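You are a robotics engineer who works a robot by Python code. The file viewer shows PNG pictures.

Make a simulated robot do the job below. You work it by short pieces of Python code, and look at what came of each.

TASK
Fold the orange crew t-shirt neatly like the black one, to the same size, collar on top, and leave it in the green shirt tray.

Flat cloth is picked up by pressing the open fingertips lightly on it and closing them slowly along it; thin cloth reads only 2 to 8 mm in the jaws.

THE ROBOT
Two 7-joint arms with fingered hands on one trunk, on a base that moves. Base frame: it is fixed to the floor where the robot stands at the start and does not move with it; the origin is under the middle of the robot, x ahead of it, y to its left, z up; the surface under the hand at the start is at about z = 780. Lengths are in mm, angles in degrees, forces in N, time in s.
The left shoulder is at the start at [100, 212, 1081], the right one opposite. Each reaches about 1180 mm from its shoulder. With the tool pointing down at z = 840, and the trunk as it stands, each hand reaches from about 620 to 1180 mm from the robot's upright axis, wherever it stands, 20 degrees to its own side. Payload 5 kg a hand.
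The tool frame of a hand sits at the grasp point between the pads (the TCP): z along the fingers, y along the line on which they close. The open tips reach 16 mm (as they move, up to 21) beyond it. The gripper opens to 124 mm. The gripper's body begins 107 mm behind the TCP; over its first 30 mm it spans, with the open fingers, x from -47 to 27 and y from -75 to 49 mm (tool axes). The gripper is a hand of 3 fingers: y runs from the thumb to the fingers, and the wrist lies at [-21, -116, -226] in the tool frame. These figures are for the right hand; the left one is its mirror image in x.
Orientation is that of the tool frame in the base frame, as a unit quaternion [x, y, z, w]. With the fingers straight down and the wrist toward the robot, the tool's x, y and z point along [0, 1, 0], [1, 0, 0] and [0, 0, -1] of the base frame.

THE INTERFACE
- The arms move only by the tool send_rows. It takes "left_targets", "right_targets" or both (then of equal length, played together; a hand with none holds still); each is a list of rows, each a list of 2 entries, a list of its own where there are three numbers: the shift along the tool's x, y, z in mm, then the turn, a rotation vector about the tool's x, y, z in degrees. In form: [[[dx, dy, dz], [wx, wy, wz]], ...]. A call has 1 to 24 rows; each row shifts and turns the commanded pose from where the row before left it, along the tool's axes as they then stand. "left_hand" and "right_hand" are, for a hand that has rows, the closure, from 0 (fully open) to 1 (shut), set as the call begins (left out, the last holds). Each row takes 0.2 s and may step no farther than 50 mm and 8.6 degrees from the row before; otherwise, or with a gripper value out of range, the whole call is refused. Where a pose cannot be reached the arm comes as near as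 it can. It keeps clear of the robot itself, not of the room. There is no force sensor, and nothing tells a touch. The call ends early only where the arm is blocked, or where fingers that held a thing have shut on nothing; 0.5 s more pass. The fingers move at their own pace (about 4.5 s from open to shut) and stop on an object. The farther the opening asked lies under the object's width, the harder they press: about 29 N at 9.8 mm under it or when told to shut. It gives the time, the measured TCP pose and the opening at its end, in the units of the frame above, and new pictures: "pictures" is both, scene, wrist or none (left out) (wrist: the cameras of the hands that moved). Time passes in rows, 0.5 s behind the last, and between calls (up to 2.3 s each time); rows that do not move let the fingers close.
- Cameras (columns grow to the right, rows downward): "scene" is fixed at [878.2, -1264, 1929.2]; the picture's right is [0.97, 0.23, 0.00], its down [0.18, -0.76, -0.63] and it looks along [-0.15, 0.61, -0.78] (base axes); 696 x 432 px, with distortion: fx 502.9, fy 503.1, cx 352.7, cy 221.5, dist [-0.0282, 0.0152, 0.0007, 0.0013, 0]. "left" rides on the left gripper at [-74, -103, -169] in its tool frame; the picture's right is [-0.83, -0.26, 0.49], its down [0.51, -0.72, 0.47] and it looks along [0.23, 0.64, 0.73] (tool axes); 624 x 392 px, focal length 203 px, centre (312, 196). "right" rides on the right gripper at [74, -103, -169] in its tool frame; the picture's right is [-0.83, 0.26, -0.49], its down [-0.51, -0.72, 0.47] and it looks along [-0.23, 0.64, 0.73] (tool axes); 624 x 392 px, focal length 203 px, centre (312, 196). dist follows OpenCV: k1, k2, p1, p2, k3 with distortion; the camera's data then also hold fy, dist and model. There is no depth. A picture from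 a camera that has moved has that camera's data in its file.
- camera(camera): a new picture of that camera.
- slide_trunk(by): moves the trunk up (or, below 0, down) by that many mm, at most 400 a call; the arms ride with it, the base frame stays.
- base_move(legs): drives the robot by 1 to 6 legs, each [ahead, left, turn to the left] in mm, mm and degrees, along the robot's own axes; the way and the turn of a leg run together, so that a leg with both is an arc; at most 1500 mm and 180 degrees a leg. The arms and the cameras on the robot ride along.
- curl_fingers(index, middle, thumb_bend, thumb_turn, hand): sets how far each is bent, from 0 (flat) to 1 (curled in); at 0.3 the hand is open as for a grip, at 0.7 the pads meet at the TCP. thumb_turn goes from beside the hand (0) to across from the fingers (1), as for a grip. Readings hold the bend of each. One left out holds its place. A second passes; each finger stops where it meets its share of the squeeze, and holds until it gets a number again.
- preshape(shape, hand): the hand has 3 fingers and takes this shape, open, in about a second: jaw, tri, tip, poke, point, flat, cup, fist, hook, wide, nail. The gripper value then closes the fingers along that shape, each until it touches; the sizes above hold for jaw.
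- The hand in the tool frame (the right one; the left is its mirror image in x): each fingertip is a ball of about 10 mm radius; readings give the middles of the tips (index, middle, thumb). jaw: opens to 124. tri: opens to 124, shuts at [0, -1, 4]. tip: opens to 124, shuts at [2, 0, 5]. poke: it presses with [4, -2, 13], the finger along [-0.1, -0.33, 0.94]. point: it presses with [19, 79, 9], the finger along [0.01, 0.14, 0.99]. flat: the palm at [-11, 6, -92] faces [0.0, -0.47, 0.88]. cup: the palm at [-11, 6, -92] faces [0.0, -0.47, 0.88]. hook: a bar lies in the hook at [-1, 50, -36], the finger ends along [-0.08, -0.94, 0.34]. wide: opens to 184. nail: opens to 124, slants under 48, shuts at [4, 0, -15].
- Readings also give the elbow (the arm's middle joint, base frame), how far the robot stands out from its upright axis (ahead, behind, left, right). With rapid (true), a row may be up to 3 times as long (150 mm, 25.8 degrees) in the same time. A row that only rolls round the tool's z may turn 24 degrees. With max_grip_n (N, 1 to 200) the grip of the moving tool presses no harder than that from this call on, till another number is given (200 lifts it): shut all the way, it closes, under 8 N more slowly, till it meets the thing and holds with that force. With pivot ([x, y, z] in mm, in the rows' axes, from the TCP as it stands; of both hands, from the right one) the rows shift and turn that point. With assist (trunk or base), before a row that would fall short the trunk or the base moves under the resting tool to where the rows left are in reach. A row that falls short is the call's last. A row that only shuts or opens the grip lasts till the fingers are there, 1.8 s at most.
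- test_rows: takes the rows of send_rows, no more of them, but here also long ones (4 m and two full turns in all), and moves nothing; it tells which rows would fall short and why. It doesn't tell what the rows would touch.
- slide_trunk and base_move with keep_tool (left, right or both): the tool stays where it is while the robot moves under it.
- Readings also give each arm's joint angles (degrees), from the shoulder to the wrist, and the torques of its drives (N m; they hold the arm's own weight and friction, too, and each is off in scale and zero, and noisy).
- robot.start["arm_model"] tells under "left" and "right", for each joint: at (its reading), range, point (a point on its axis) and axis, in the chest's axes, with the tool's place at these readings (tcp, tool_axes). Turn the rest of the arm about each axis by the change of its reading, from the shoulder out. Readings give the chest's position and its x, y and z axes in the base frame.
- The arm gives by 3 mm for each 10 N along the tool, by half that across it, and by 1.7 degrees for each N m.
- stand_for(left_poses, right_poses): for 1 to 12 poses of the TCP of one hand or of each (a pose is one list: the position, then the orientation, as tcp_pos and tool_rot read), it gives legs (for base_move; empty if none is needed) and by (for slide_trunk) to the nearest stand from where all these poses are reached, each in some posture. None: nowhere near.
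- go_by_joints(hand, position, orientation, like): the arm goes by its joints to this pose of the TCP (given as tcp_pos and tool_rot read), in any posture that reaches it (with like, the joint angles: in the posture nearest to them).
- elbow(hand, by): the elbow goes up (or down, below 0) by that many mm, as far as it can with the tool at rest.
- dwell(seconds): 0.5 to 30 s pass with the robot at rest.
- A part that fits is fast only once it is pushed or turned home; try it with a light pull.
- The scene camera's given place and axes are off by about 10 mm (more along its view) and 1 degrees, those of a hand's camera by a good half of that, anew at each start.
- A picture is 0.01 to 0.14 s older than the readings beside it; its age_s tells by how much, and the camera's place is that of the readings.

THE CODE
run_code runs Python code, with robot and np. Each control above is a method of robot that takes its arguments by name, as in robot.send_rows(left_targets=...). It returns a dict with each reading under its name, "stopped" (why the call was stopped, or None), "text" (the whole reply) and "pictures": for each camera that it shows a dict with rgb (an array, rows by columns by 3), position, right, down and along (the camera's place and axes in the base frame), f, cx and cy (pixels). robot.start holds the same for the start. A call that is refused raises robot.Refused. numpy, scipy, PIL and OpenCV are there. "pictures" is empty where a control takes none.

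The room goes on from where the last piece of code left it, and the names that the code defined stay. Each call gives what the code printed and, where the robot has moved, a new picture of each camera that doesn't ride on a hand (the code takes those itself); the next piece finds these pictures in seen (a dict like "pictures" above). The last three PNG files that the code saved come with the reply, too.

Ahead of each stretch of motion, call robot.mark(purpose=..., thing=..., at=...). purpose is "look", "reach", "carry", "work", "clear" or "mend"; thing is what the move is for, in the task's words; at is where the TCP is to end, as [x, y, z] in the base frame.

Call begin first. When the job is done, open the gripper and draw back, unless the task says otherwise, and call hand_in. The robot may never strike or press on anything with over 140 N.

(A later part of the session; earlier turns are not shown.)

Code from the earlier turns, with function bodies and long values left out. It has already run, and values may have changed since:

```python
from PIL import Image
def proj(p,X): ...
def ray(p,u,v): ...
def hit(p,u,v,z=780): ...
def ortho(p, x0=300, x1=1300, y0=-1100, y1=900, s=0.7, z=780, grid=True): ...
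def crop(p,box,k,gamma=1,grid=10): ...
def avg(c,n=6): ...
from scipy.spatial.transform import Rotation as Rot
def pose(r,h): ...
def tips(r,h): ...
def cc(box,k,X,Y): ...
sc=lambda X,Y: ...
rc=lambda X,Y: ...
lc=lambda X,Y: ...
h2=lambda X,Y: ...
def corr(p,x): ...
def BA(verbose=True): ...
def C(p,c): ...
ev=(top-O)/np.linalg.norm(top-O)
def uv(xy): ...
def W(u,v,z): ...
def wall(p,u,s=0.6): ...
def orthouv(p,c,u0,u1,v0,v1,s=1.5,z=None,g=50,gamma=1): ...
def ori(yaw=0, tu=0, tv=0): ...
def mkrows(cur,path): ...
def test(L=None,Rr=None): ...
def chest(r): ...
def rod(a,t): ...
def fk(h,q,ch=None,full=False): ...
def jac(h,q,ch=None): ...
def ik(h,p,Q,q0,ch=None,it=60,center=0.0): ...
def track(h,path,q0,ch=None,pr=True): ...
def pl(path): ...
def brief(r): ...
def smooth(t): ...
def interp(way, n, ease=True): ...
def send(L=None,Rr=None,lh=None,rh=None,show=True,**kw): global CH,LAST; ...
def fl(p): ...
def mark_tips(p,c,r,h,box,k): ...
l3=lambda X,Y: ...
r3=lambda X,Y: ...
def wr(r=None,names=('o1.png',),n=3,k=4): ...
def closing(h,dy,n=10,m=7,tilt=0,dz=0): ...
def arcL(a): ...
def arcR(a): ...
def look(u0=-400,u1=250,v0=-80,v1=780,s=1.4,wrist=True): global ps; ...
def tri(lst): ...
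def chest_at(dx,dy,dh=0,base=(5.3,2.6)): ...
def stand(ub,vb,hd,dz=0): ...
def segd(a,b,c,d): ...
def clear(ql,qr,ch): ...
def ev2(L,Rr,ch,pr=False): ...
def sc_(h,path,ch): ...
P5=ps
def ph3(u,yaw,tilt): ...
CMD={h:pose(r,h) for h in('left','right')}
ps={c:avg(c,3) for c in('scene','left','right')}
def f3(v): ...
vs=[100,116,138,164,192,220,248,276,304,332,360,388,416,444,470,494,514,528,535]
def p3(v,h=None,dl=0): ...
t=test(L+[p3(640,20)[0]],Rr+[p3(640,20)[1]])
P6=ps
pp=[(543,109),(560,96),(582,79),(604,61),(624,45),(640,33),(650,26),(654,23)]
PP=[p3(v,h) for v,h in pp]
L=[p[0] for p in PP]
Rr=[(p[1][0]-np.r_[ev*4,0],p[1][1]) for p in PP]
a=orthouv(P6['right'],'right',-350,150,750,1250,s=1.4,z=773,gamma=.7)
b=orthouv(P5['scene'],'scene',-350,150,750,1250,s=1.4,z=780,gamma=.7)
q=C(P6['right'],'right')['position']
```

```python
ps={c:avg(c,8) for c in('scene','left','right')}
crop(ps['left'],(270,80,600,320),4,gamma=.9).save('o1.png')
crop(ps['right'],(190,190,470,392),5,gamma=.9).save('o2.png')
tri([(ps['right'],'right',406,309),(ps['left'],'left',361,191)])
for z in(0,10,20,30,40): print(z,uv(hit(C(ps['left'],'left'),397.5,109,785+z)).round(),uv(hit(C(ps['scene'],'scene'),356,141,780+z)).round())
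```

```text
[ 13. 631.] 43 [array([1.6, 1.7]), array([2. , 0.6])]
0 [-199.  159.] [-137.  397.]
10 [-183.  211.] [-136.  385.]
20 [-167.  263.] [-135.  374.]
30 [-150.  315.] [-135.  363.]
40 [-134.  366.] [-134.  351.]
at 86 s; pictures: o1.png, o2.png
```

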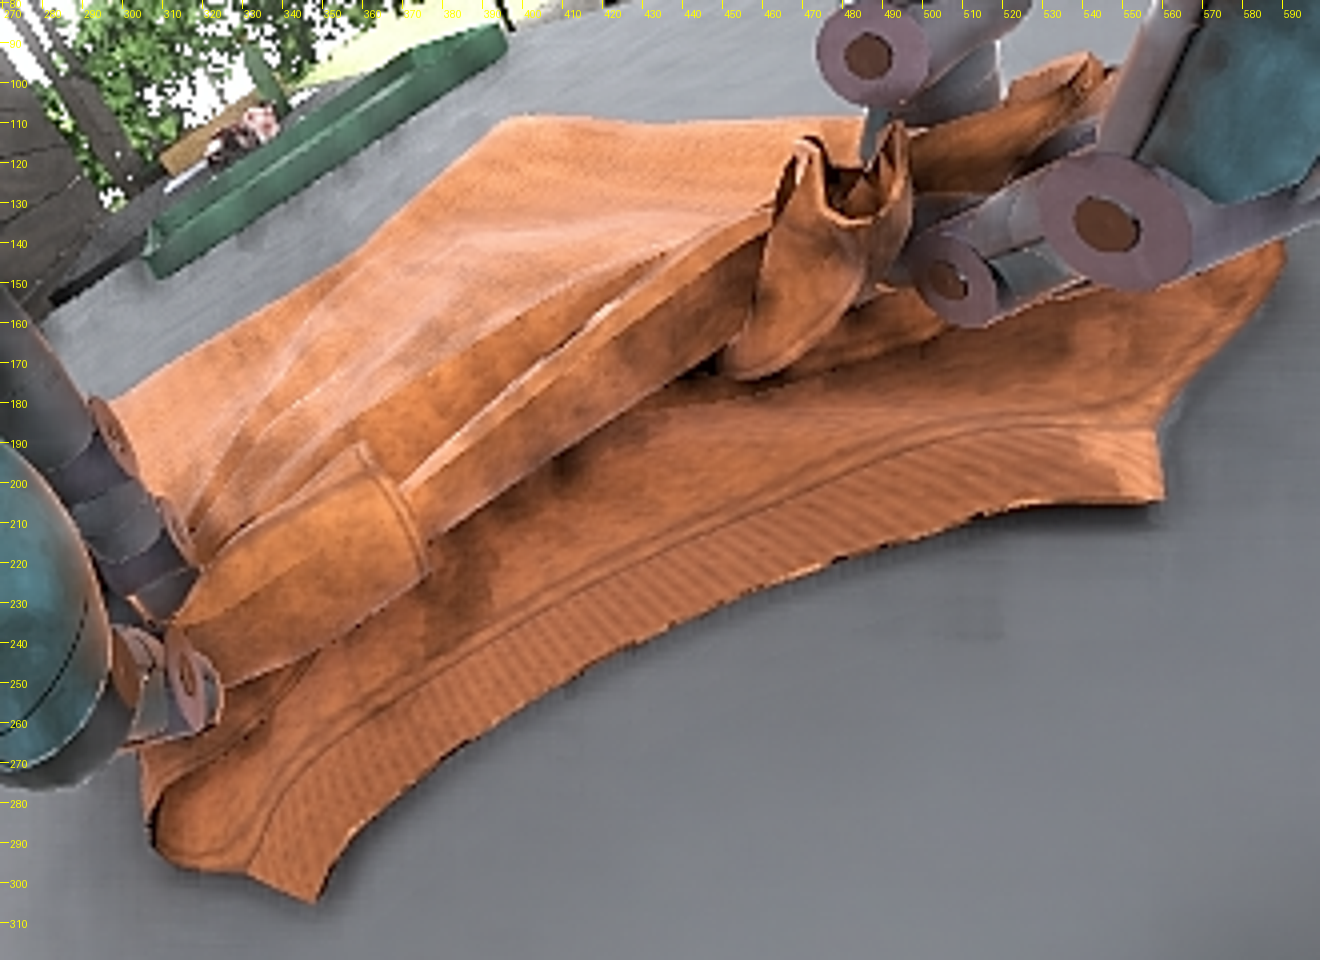

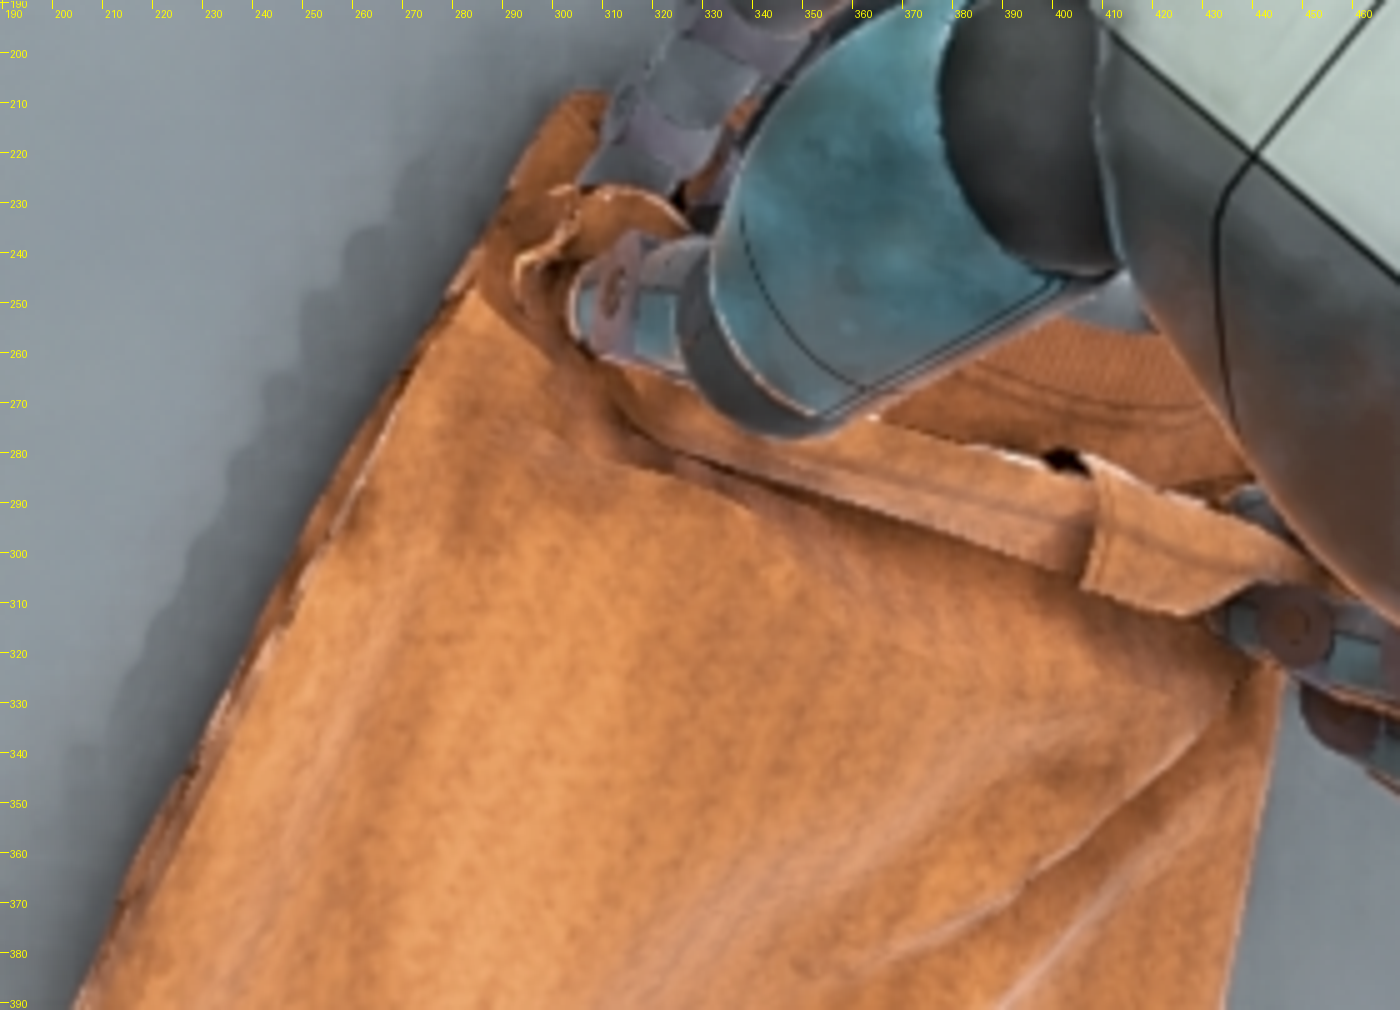

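```python
robot.mark(purpose='clear',thing='orange t-shirt, hem laid on the shoulders',at=fl(W(83,640,900)))
pp=[(654,24,-30),(654,26,-30),(654,28,-29),(654,31,-27),(655,35,-25),(656,43,-22),(656,55,-18),(654,70,-13),(648,85,-8),(640,95,-3),(634,99,0)]
L=[(W(83,v,801+h),ori(-90,0,t)) for v,h,t in pp]; Rr=[(W(-117,v-2,792+h),ori(90,0,t)) for v,h,t in pp]
r=send(L,Rr,.62,.62); look(-300,250,200,900,s=1.6)
```

```text
left uvz [ 82.8 633.2] 899.5 dev [-0.2 -0.8 -0.5] 0.3 w 47.8 bend [0.55, 0.55, 0.55, 1.0] 
   tips [[-8.8, 34.6, 5.7], [16.5, 33.5, 4.5], [0.1, -34.7, 4.2]] 
   q [101.4, 56.1, -66.2, 85.2, 108.7, -74.7, -57.4] tq [35.78, 8.83, 18.39, 4.19, 1.01, 0.48, 0.38] elb [358.0, 559.8, 1088.0]
right uvz [-116.9  632.2] 891.0 dev [0.1 0.2 0. ] 0.3 w 48.4 bend [0.55, 0.55, 0.54, 1.0] 
   tips [[8.2, 33.2, 4.9], [-16.1, 33.8, 6.0], [0.2, -34.5, 3.2]] 
   q [102.6, 10.1, -76.0, 98.8, 82.0, -66.7, -15.2] tq [42.14, -1.16, 17.02, 4.18, 0.65, 1.18, 0.22] elb [530.0, -291.9, 1029.0]
stopped None t 89.6 chest [58.8, -30.5, 1186.0]
at 90 s; pictures: scene, o1.png, o2.png, o3.png
```

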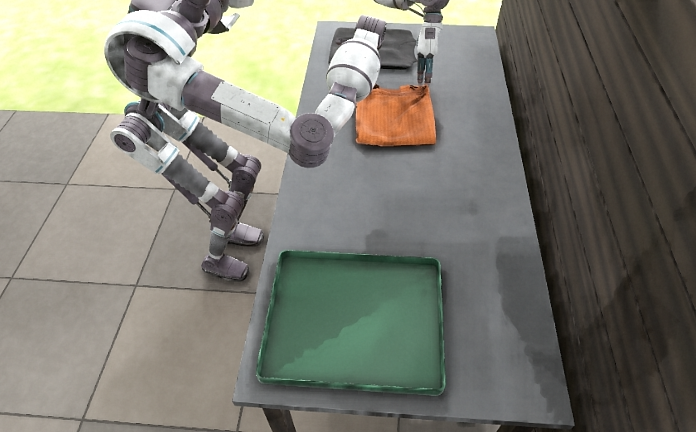

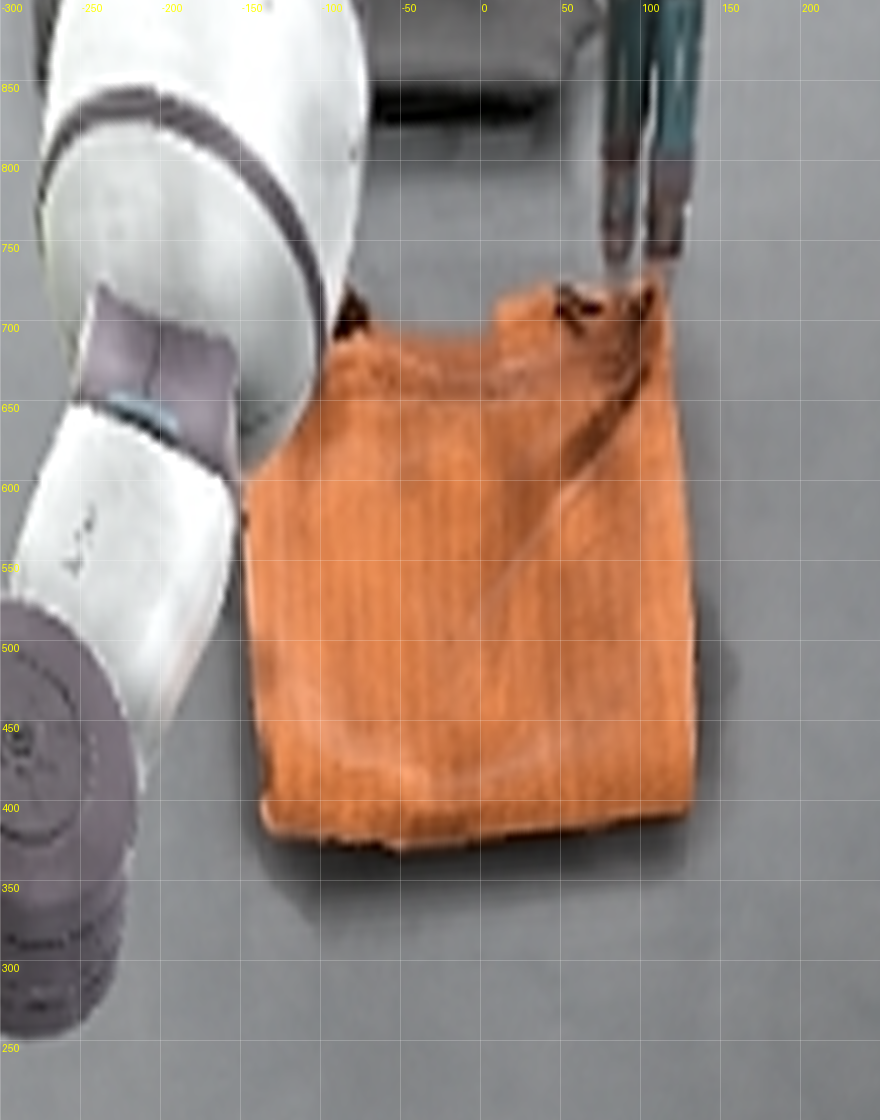

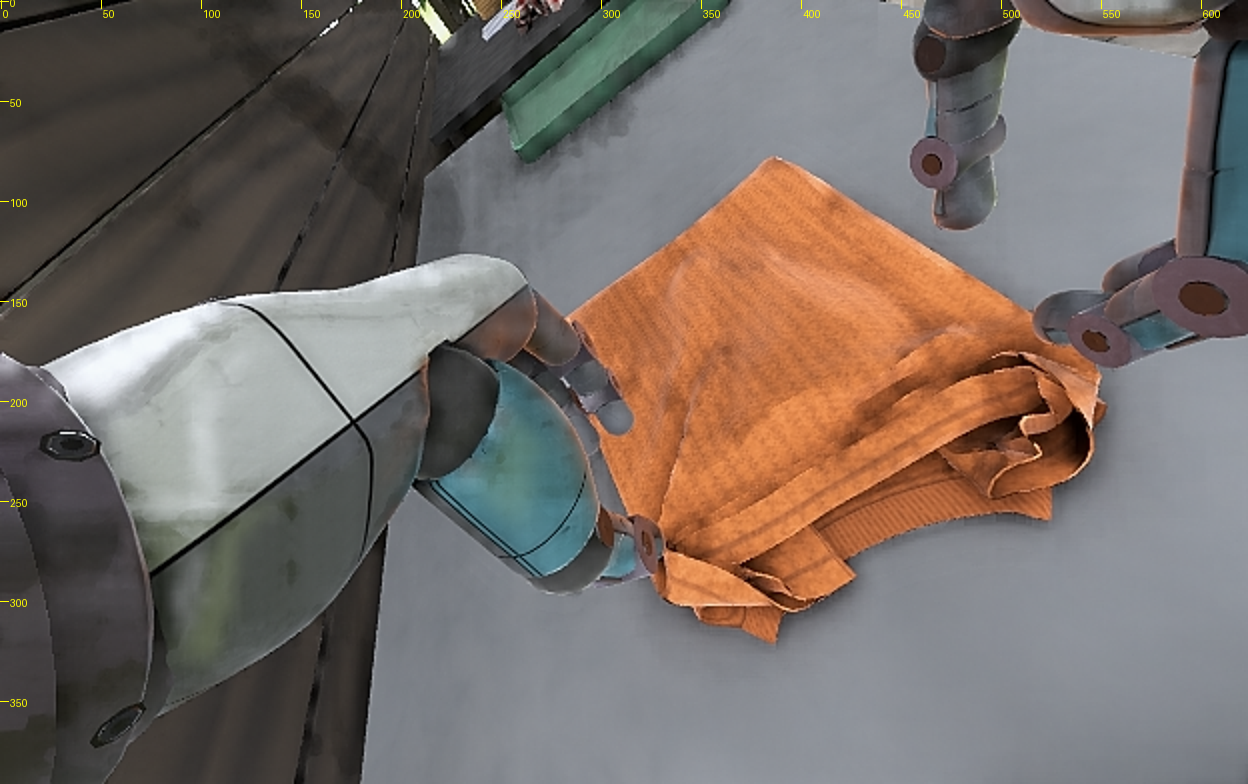

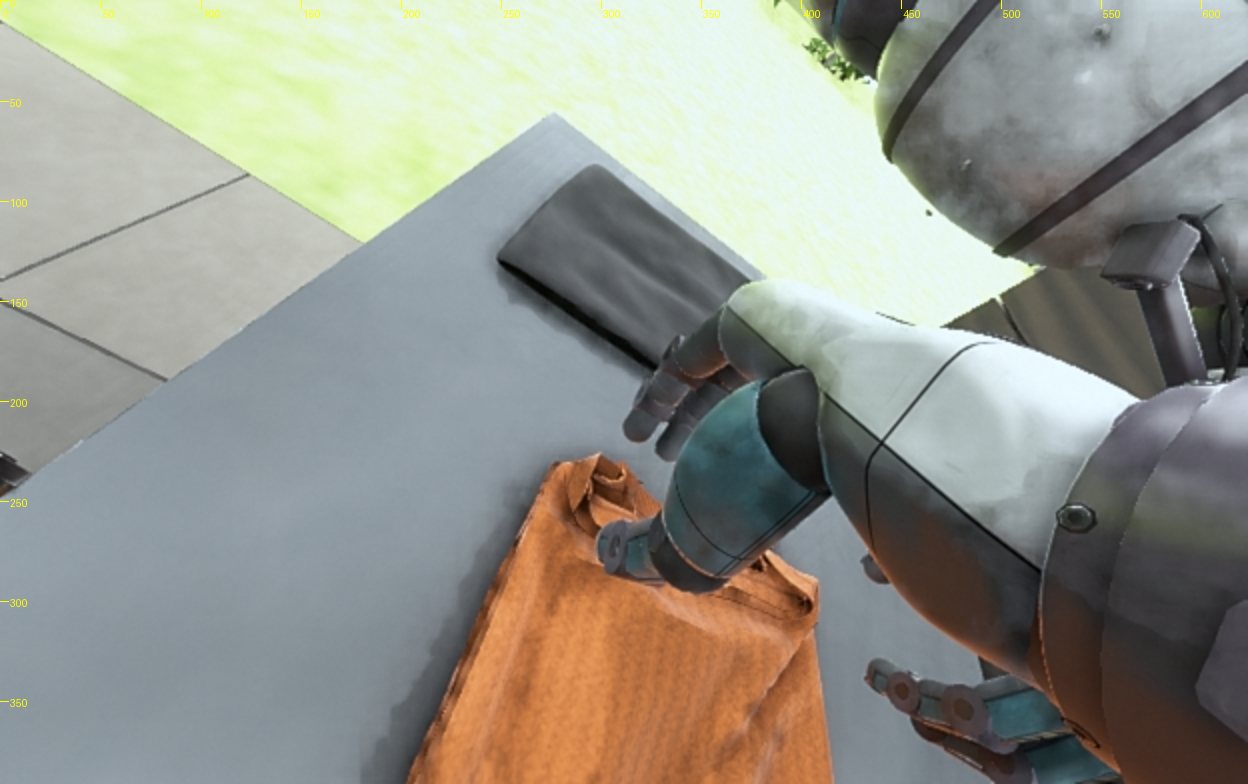

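```python
tri([(ps['left'],'left',387.5,78.5),(ps['scene'],'scene',356,140)])
a=orthouv(ps['left'],'left',-220,200,280,780,s=1.8,z=785+28);b=orthouv(ps['right'],'right',-220,200,280,780,s=1.8,z=775+28)
Image.fromarray(np.hstack([a,b])).save('o1.png')
crop(avg('scene',8),(340,70,450,160),9).save('o2.png')
L=interp([CMD['left'],(W(100,480,900),ori(-88,0,4)),(W(100,392,862),ori(-87,0,8))],24)
Rr=interp([CMD['right'],(W(-125,500,895),ori(10,0,4)),(W(-110,380,852),ori(-75,0,10))],24)
print(max(np.linalg.norm(x[1]) for x in mkrows(CMD['right'],Rr)))
test(L,Rr);
```

```text
[-135.  364.] 34 [array([-0.4,  0.3]), array([-0.2, -0.1])]
8.765990379843833
every row is in reach
left fingertips at the last pose, as now bent (base frame): [[818.0, 10.0, 852.0], [841.0, 16.0, 852.0], [812.0, 78.0, 863.0]]
right fingertips at the last pose, as now bent (base frame): [[634.0, -26.0, 842.0], [612.0, -36.0, 841.0], [599.0, 32.0, 855.0]]
at 90 s; pictures: scene, o1.png, o2.png
```

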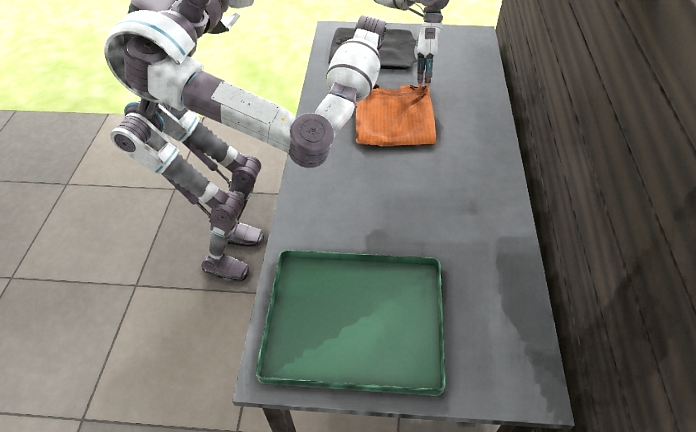

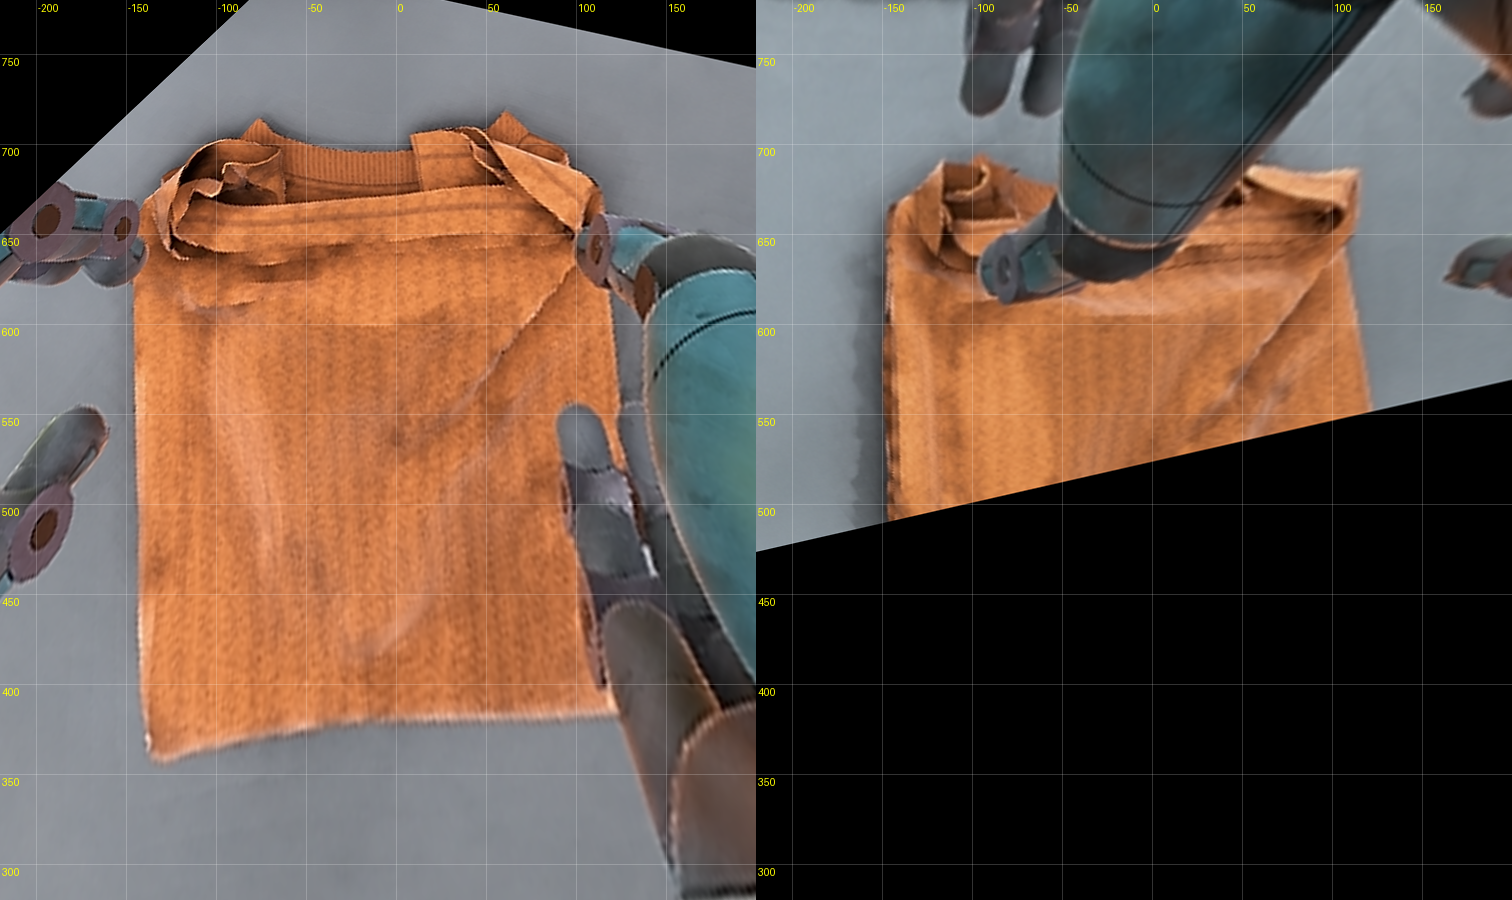

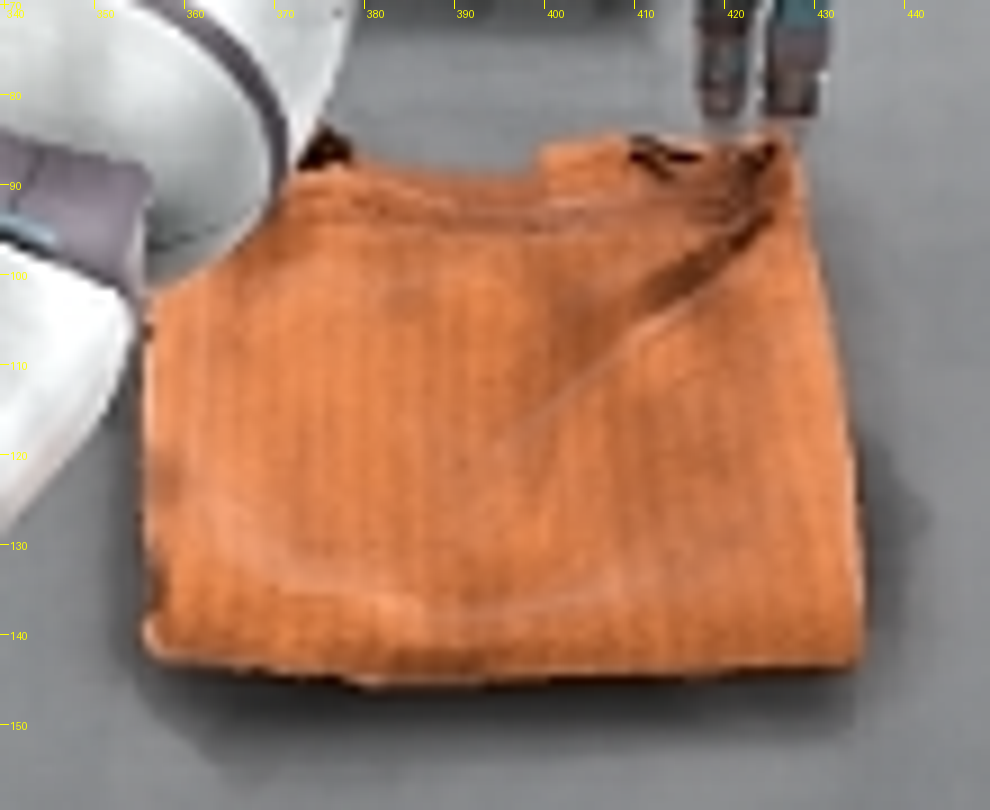

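```python
robot.mark(purpose='reach',thing='folded orange t-shirt, corners of the folded edge',at=fl(W(100,395,805)))
L=interp([CMD['left'],(W(100,480,900),ori(-88,0,4)),(W(100,394,858),ori(-87,0,8))],24)
Rr=interp([CMD['right'],(W(-122,500,890),ori(10,0,4)),(W(-108,382,852),ori(-77,0,10))],24)
mx=max(np.linalg.norm(x[1]) for x in mkrows(CMD['right'],Rr))
# flatten the easing so that no row turns more than allowed
def interp2(way,n,w):
    from scipy.interpolate import PchipInterpolator
    from scipy.spatial.transform import Slerp
    Pp=np.array([x[0] for x in way]); Rs=Rot.concatenate([x[1] for x in way])
    d=[max(np.linalg.norm(Pp[i+1]-Pp[i]),3*np.degrees((Rs[i].inv()*Rs[i+1]).magnitude()),1e-3) for i in range(len(way)-1)]
    s=np.r_[0,np.cumsum(d)]; s/=s[-1]; t=np.arange(1,n+1)/n; t=np.clip((1-w)*t+w*smooth(t),0,1)
    f=PchipInterpolator(s,Pp); sl=Slerp(s,Rs); return [(f(x),sl(x)) for x in t]
Rr=interp2([CMD['right'],(W(-122,500,890),ori(10,0,4)),(W(-108,382,852),ori(-77,0,10))],24,.4)
print(max(np.linalg.norm(x[1]) for x in mkrows(CMD['right'],Rr)))
t=test(L,Rr)
if 'short' not in t['text']:
    r=send(L,Rr); ps={c:avg(c,4) for c in('scene','left','right')}
    crop(ps['left'],(0,0,624,392),2,grid=50).save('o2.png');crop(ps['right'],(0,0,624,392),2,grid=50).save('o3.png')
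    a=orthouv(ps['left'],'left',-220,200,300,520,s=2.5,z=785+28,g=20);b=orthouv(ps['right'],'right',-220,200,300,520,s=2.5,z=775+28,g=20)
    Image.fromarray(np.vstack([a,b])).save('o1.png')
```

```text
8.352747246455264
every row is in reach
left fingertips at the last pose, as now bent (base frame): [[818.0, 12.0, 848.0], [841.0, 18.0, 848.0], [812.0, 80.0, 858.0]]
right fingertips at the last pose, as now bent (base frame): [[634.0, -24.0, 841.0], [613.0, -34.0, 840.0], [602.0, 35.0, 854.0]]
left uvz [100.5 394.5] 858.2 dev [0.5 0.5 0.2] 0.1 w 47.8 bend [0.55, 0.55, 0.55, 1.0] 
   tips [[-8.8, 34.6, 5.7], [16.5, 33.5, 4.5], [0.1, -34.7, 4.2]] 
   q [106.0, 33.4, -74.5, 80.0, 92.5, -70.2, -36.3] tq [43.65, 3.25, 17.79, 4.6, 0.78, 0.54, 0.28] elb [482.1, 415.0, 1073.1]
right uvz [-107.8  382.5] 851.5 dev [ 0.2  0.5 -0.5] 0.1 w 48.4 bend [0.55, 0.55, 0.54, 1.0] 
   tips [[8.2, 33.2, 4.9], [-16.1, 33.8, 6.0], [0.2, -34.5, 3.2]] 
   q [113.0, 21.0, -91.3, 111.7, 68.6, -113.5, 157.2] tq [40.44, 1.75, 16.01, 0.68, -0.51, -0.71, 0.21] elb [530.2, -380.0, 1106.0]
stopped None t 95.7 chest [58.9, -30.5, 1185.8]
at 96 s; pictures: scene, o2.png, o3.png, o1.png
```

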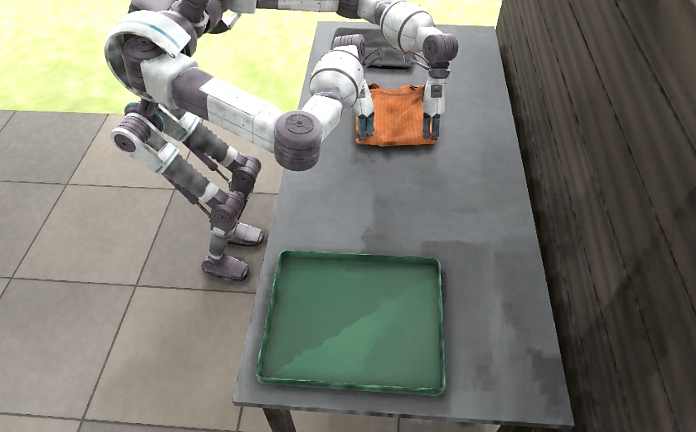

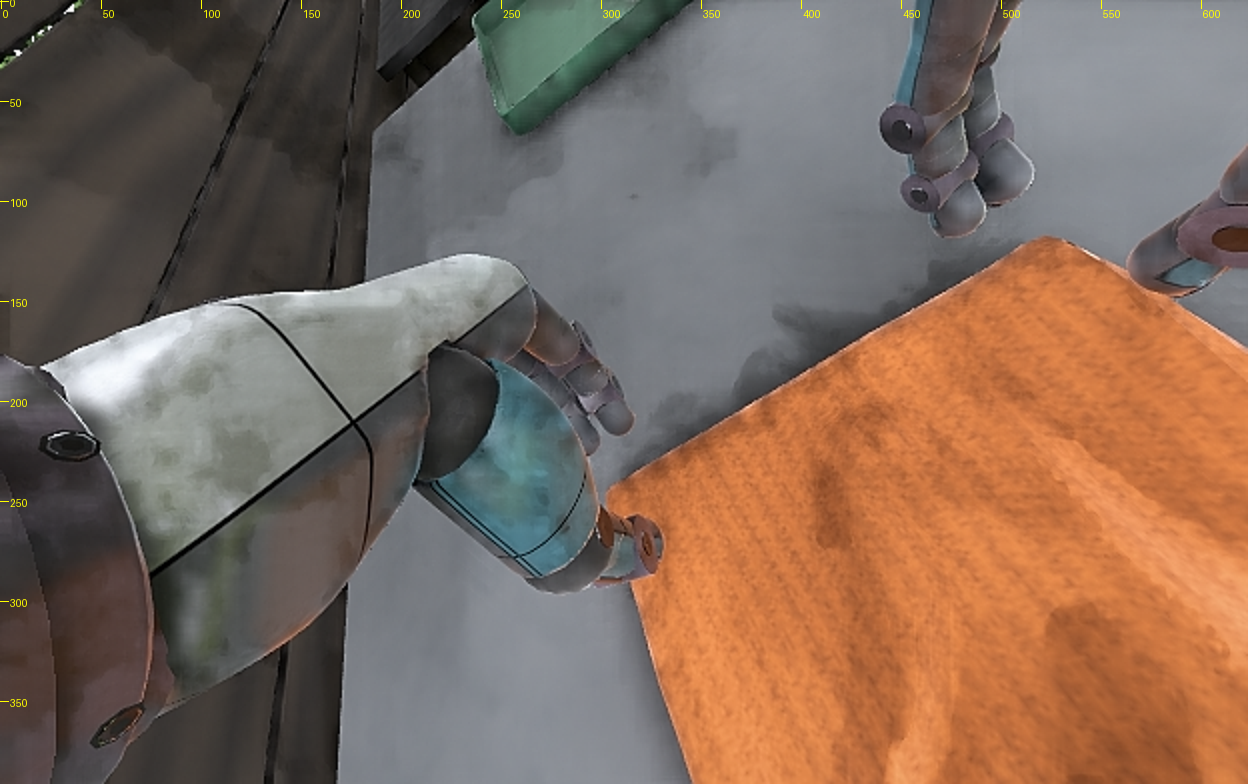

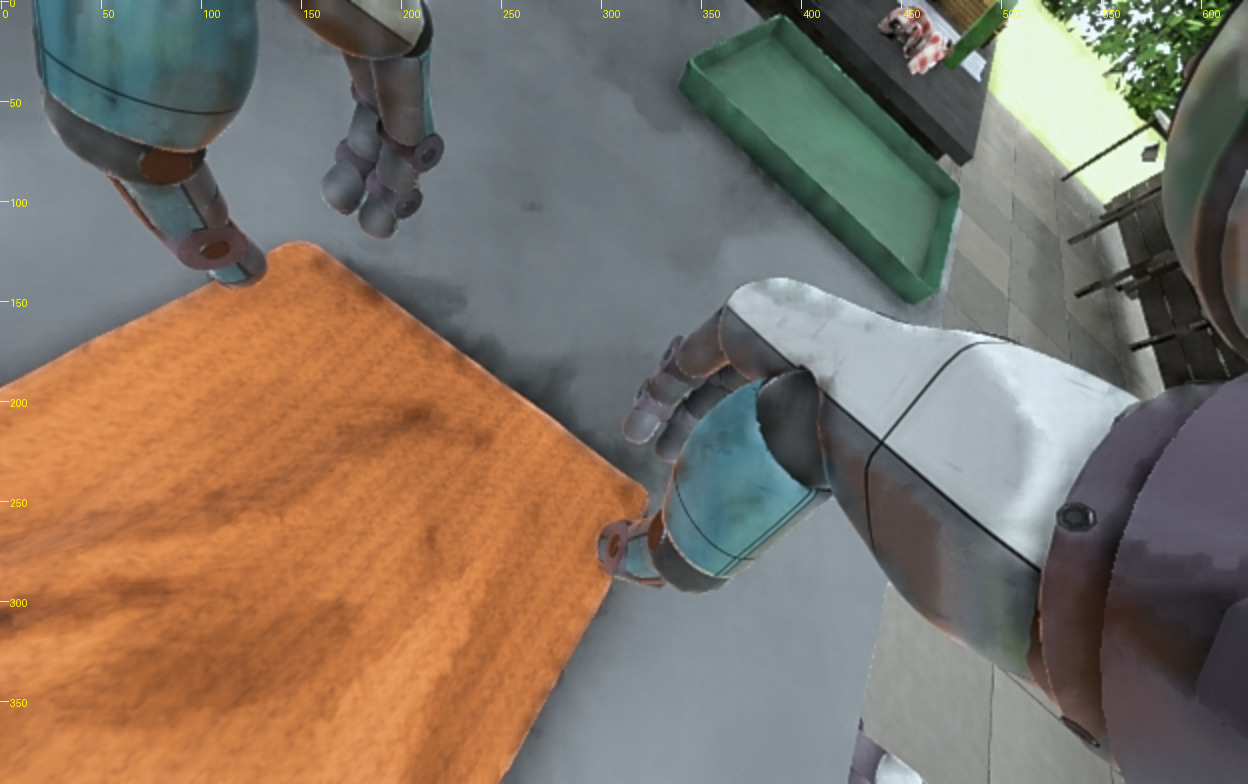

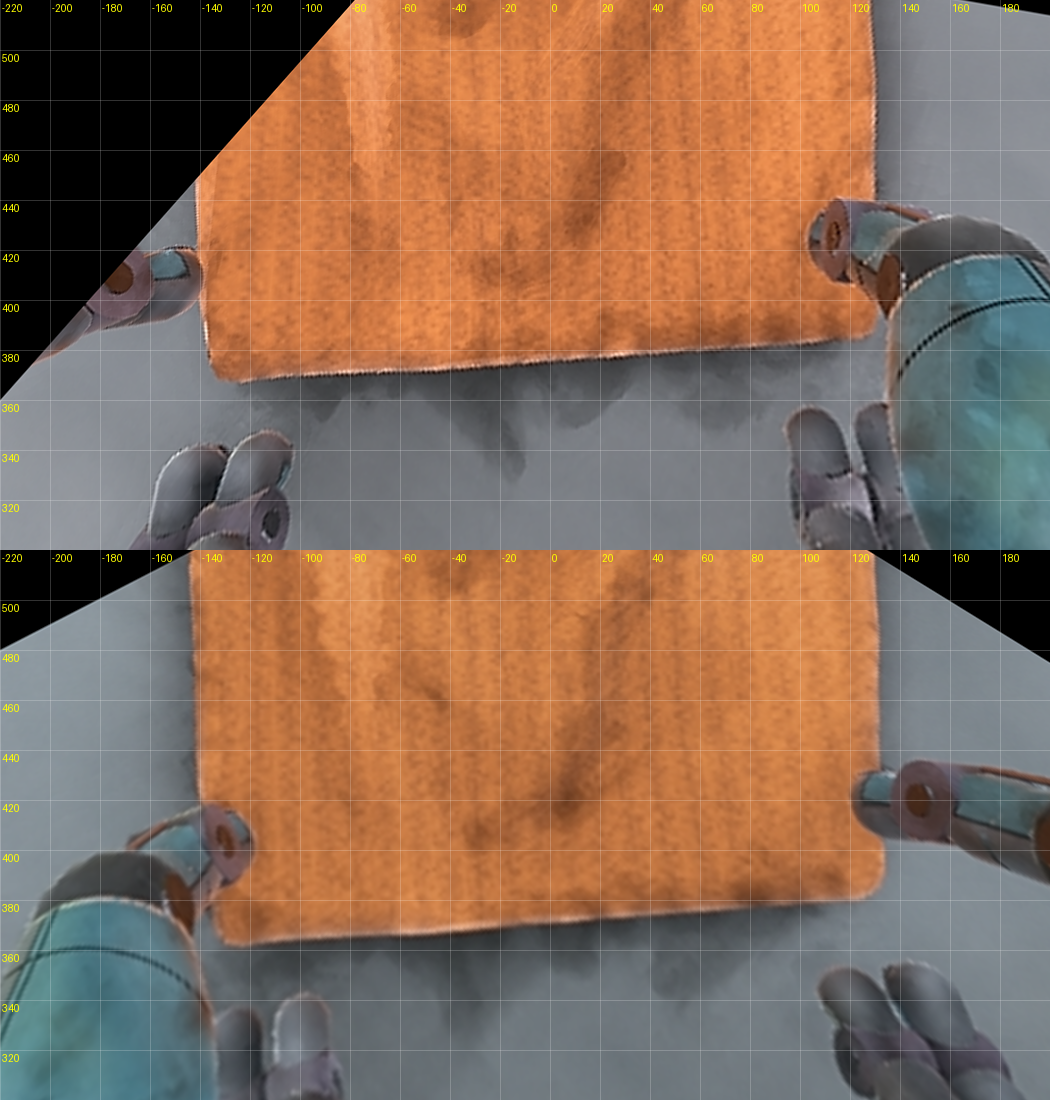

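```python
L=interp([CMD['left'],(W(99,398,830),ori(-86,0,11)),(W(99,399,801),ori(-86,0,11))],7)
Rr=interp([CMD['right'],(W(-104,382,823),ori(-79,0,11)),(W(-104,382,793),ori(-79,0,11))],7)
t=test(L,Rr)
if 'short' not in t['text']:
    r=send(L,Rr,.67,.67); ps={c:avg(c,3) for c in('left','right')}
    crop(ps['left'],(230,40,624,340),3,grid=50).save('o1.png');crop(ps['right'],(0,40,394,340),3,grid=50).save('o2.png')
```

```text
every row is in reach
left fingertips at the last pose, as now bent (base frame): [[817.0, 18.0, 789.0], [840.0, 24.0, 789.0], [809.0, 85.0, 803.0]]
right fingertips at the last pose, as now bent (base frame): [[638.0, -24.0, 782.0], [615.0, -33.0, 781.0], [607.0, 36.0, 796.0]]
left uvz [ 99.  397.8] 805.8 dev [ 0.  -1.2  4.8] 0.4 w 40.6 bend [0.58, 0.57, 0.58, 1.0] 
   tips [[-8.0, 28.1, 3.6], [16.0, 30.0, 4.8], [0.1, -32.3, 3.5]] 
   q [103.6, 32.5, -76.7, 78.6, 89.2, -68.1, -35.8] tq [36.08, 5.49, 12.35, 3.13, 0.03, -0.59, 0.08] elb [480.9, 408.3, 1053.9]
right uvz [-104.3  381.6] 796.7 dev [-0.3 -0.4  3.7] 0.3 w 41.6 bend [0.58, 0.58, 0.56, 1.0] 
   tips [[9.2, 28.5, 5.1], [-16.2, 29.2, 3.4], [-0.8, -31.0, 2.9]] 
   q [115.1, 20.1, -100.2, 109.0, 69.5, -104.6, 160.4] tq [35.97, 0.31, 12.12, 1.56, 0.46, 0.25, 0.1] elb [533.1, -374.0, 1118.1]
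stopped None t 97.5 chest [57.6, -30.8, 1186.6]
at 98 s; pictures: scene, o1.png, o2.png
```

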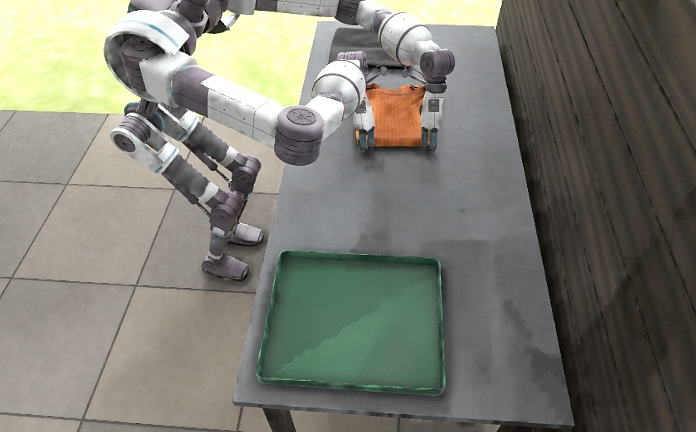

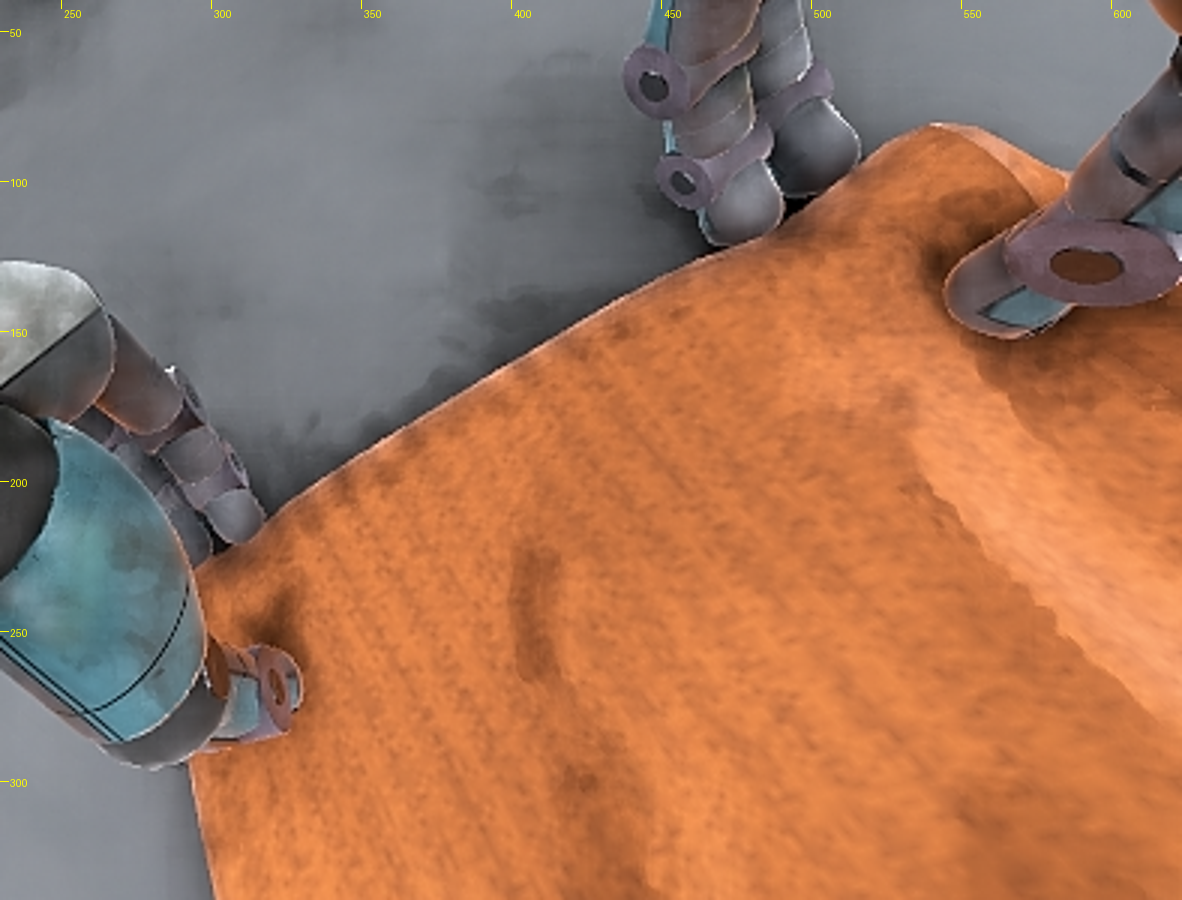

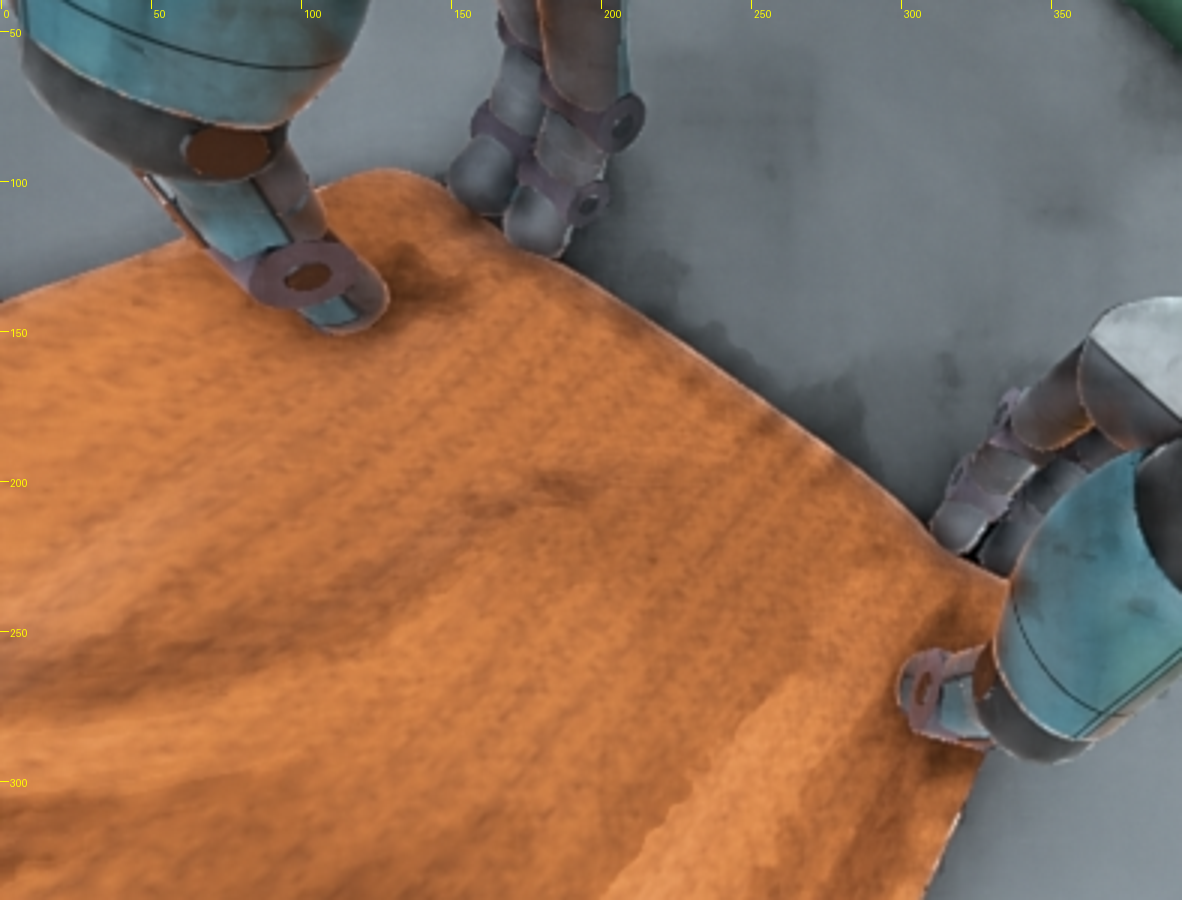

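```python
robot.mark(purpose='reach',thing='folded orange t-shirt: pinch the folded edge',at=fl(W(99,414,805)))
tl_=[10,10,11,12,14,16,18,19,19,19,19]; sh=[0,1.5,4,6.5,9,11.5,14,15,15,15,15]
L=[(W(99-.07*s,399+s,800.5),ori(-86,0,t)) for s,t in zip(sh,tl_)]
Rr=[(W(-104-.19*s,382+s,792),ori(-79,0,t)) for s,t in zip(sh,tl_)]
r=send(L,Rr,1,1)
robot.mark(purpose='carry',thing='folded orange t-shirt to the green tray',at=fl(W(-265,-175,830)))
pp=[(0,4,19),(2,14,19),(6,32,18),(13,54,17),(20,72,16),(24,82,15)]
L=[(W(98,414+v,805+h),ori(-86,0,t)) for v,h,t in pp]; Rr=[(W(-107,397+v,796+h),ori(-79,0,t)) for v,h,t in pp]
r=send(L,Rr); ps={c:avg(c,3) for c in('scene','left','right')}
crop(ps['scene'],(330,50,470,170),7).save('o1.png')
crop(ps['left'],(0,0,624,392),2,grid=50).save('o2.png');crop(ps['right'],(0,0,624,392),2,grid=50).save('o3.png')
```

```text
left uvz [ 97.8 414.3] 802.6 dev [-0.2  0.3  2.1] 0.2 w 0.0 bend [0.71, 0.71, 0.65, 1.0] 
   tips [[-6.7, 4.6, 4.5], [17.2, 2.1, 5.6], [0.8, -19.4, 4.1]] 
   q [106.7, 31.2, -80.9, 78.2, 86.0, -72.7, -32.6] tq [41.67, 4.18, 15.0, 2.75, -0.23, 0.55, 0.15] elb [490.9, 398.0, 1071.2]
right uvz [-106.9  397.7] 793.4 dev [-0.1  0.7  1.4] 0.2 w 3.6 bend [0.71, 0.71, 0.65, 1.0] 
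   tips [[9.6, 7.7, 3.7], [-15.6, 6.1, 4.6], [1.0, -17.3, 3.2]] 
   q [112.8, 23.0, -97.1, 110.8, 69.1, -99.0, 159.9] tq [37.93, 2.56, 14.26, 1.49, 0.13, -0.47, 0.08] elb [523.8, -397.2, 1102.0]
stopped None t 100.3 chest [58.0, -30.7, 1186.0]
left uvz [ 97.3 437.9] 886.3 dev [-0.7 -0.1 -0.7] 0.2 w 0.0 bend [0.71, 0.71, 0.66, 1.0] 
   tips [[-9.9, 4.5, 5.3], [17.2, 2.1, 5.6], [-0.1, -18.9, 4.5]] 
   q [110.2, 35.8, -77.2, 82.3, 91.3, -75.6, -33.3] tq [43.84, 4.05, 18.3, 3.15, 0.25, 0.55, 0.24] elb [478.0, 432.0, 1103.9]
right uvz [-106.9  421.3] 877.5 dev [ 0.1  0.3 -0.5] 0.2 w 0.0 bend [0.7, 0.71, 0.67, 1.0] 
   tips [[3.7, 8.0, 4.9], [-18.5, 3.8, 5.4], [0.5, -17.5, 4.0]] 
   q [122.0, 18.2, -96.9, 110.3, 78.9, -103.9, 162.6] tq [41.18, 1.59, 16.22, -0.8, -0.09, -0.77, 0.16] elb [541.1, -358.9, 1175.1]
stopped None t 102.3 chest [59.0, -30.7, 1186.6]
at 104 s; pictures: scene, o1.png, o2.png, o3.png
```

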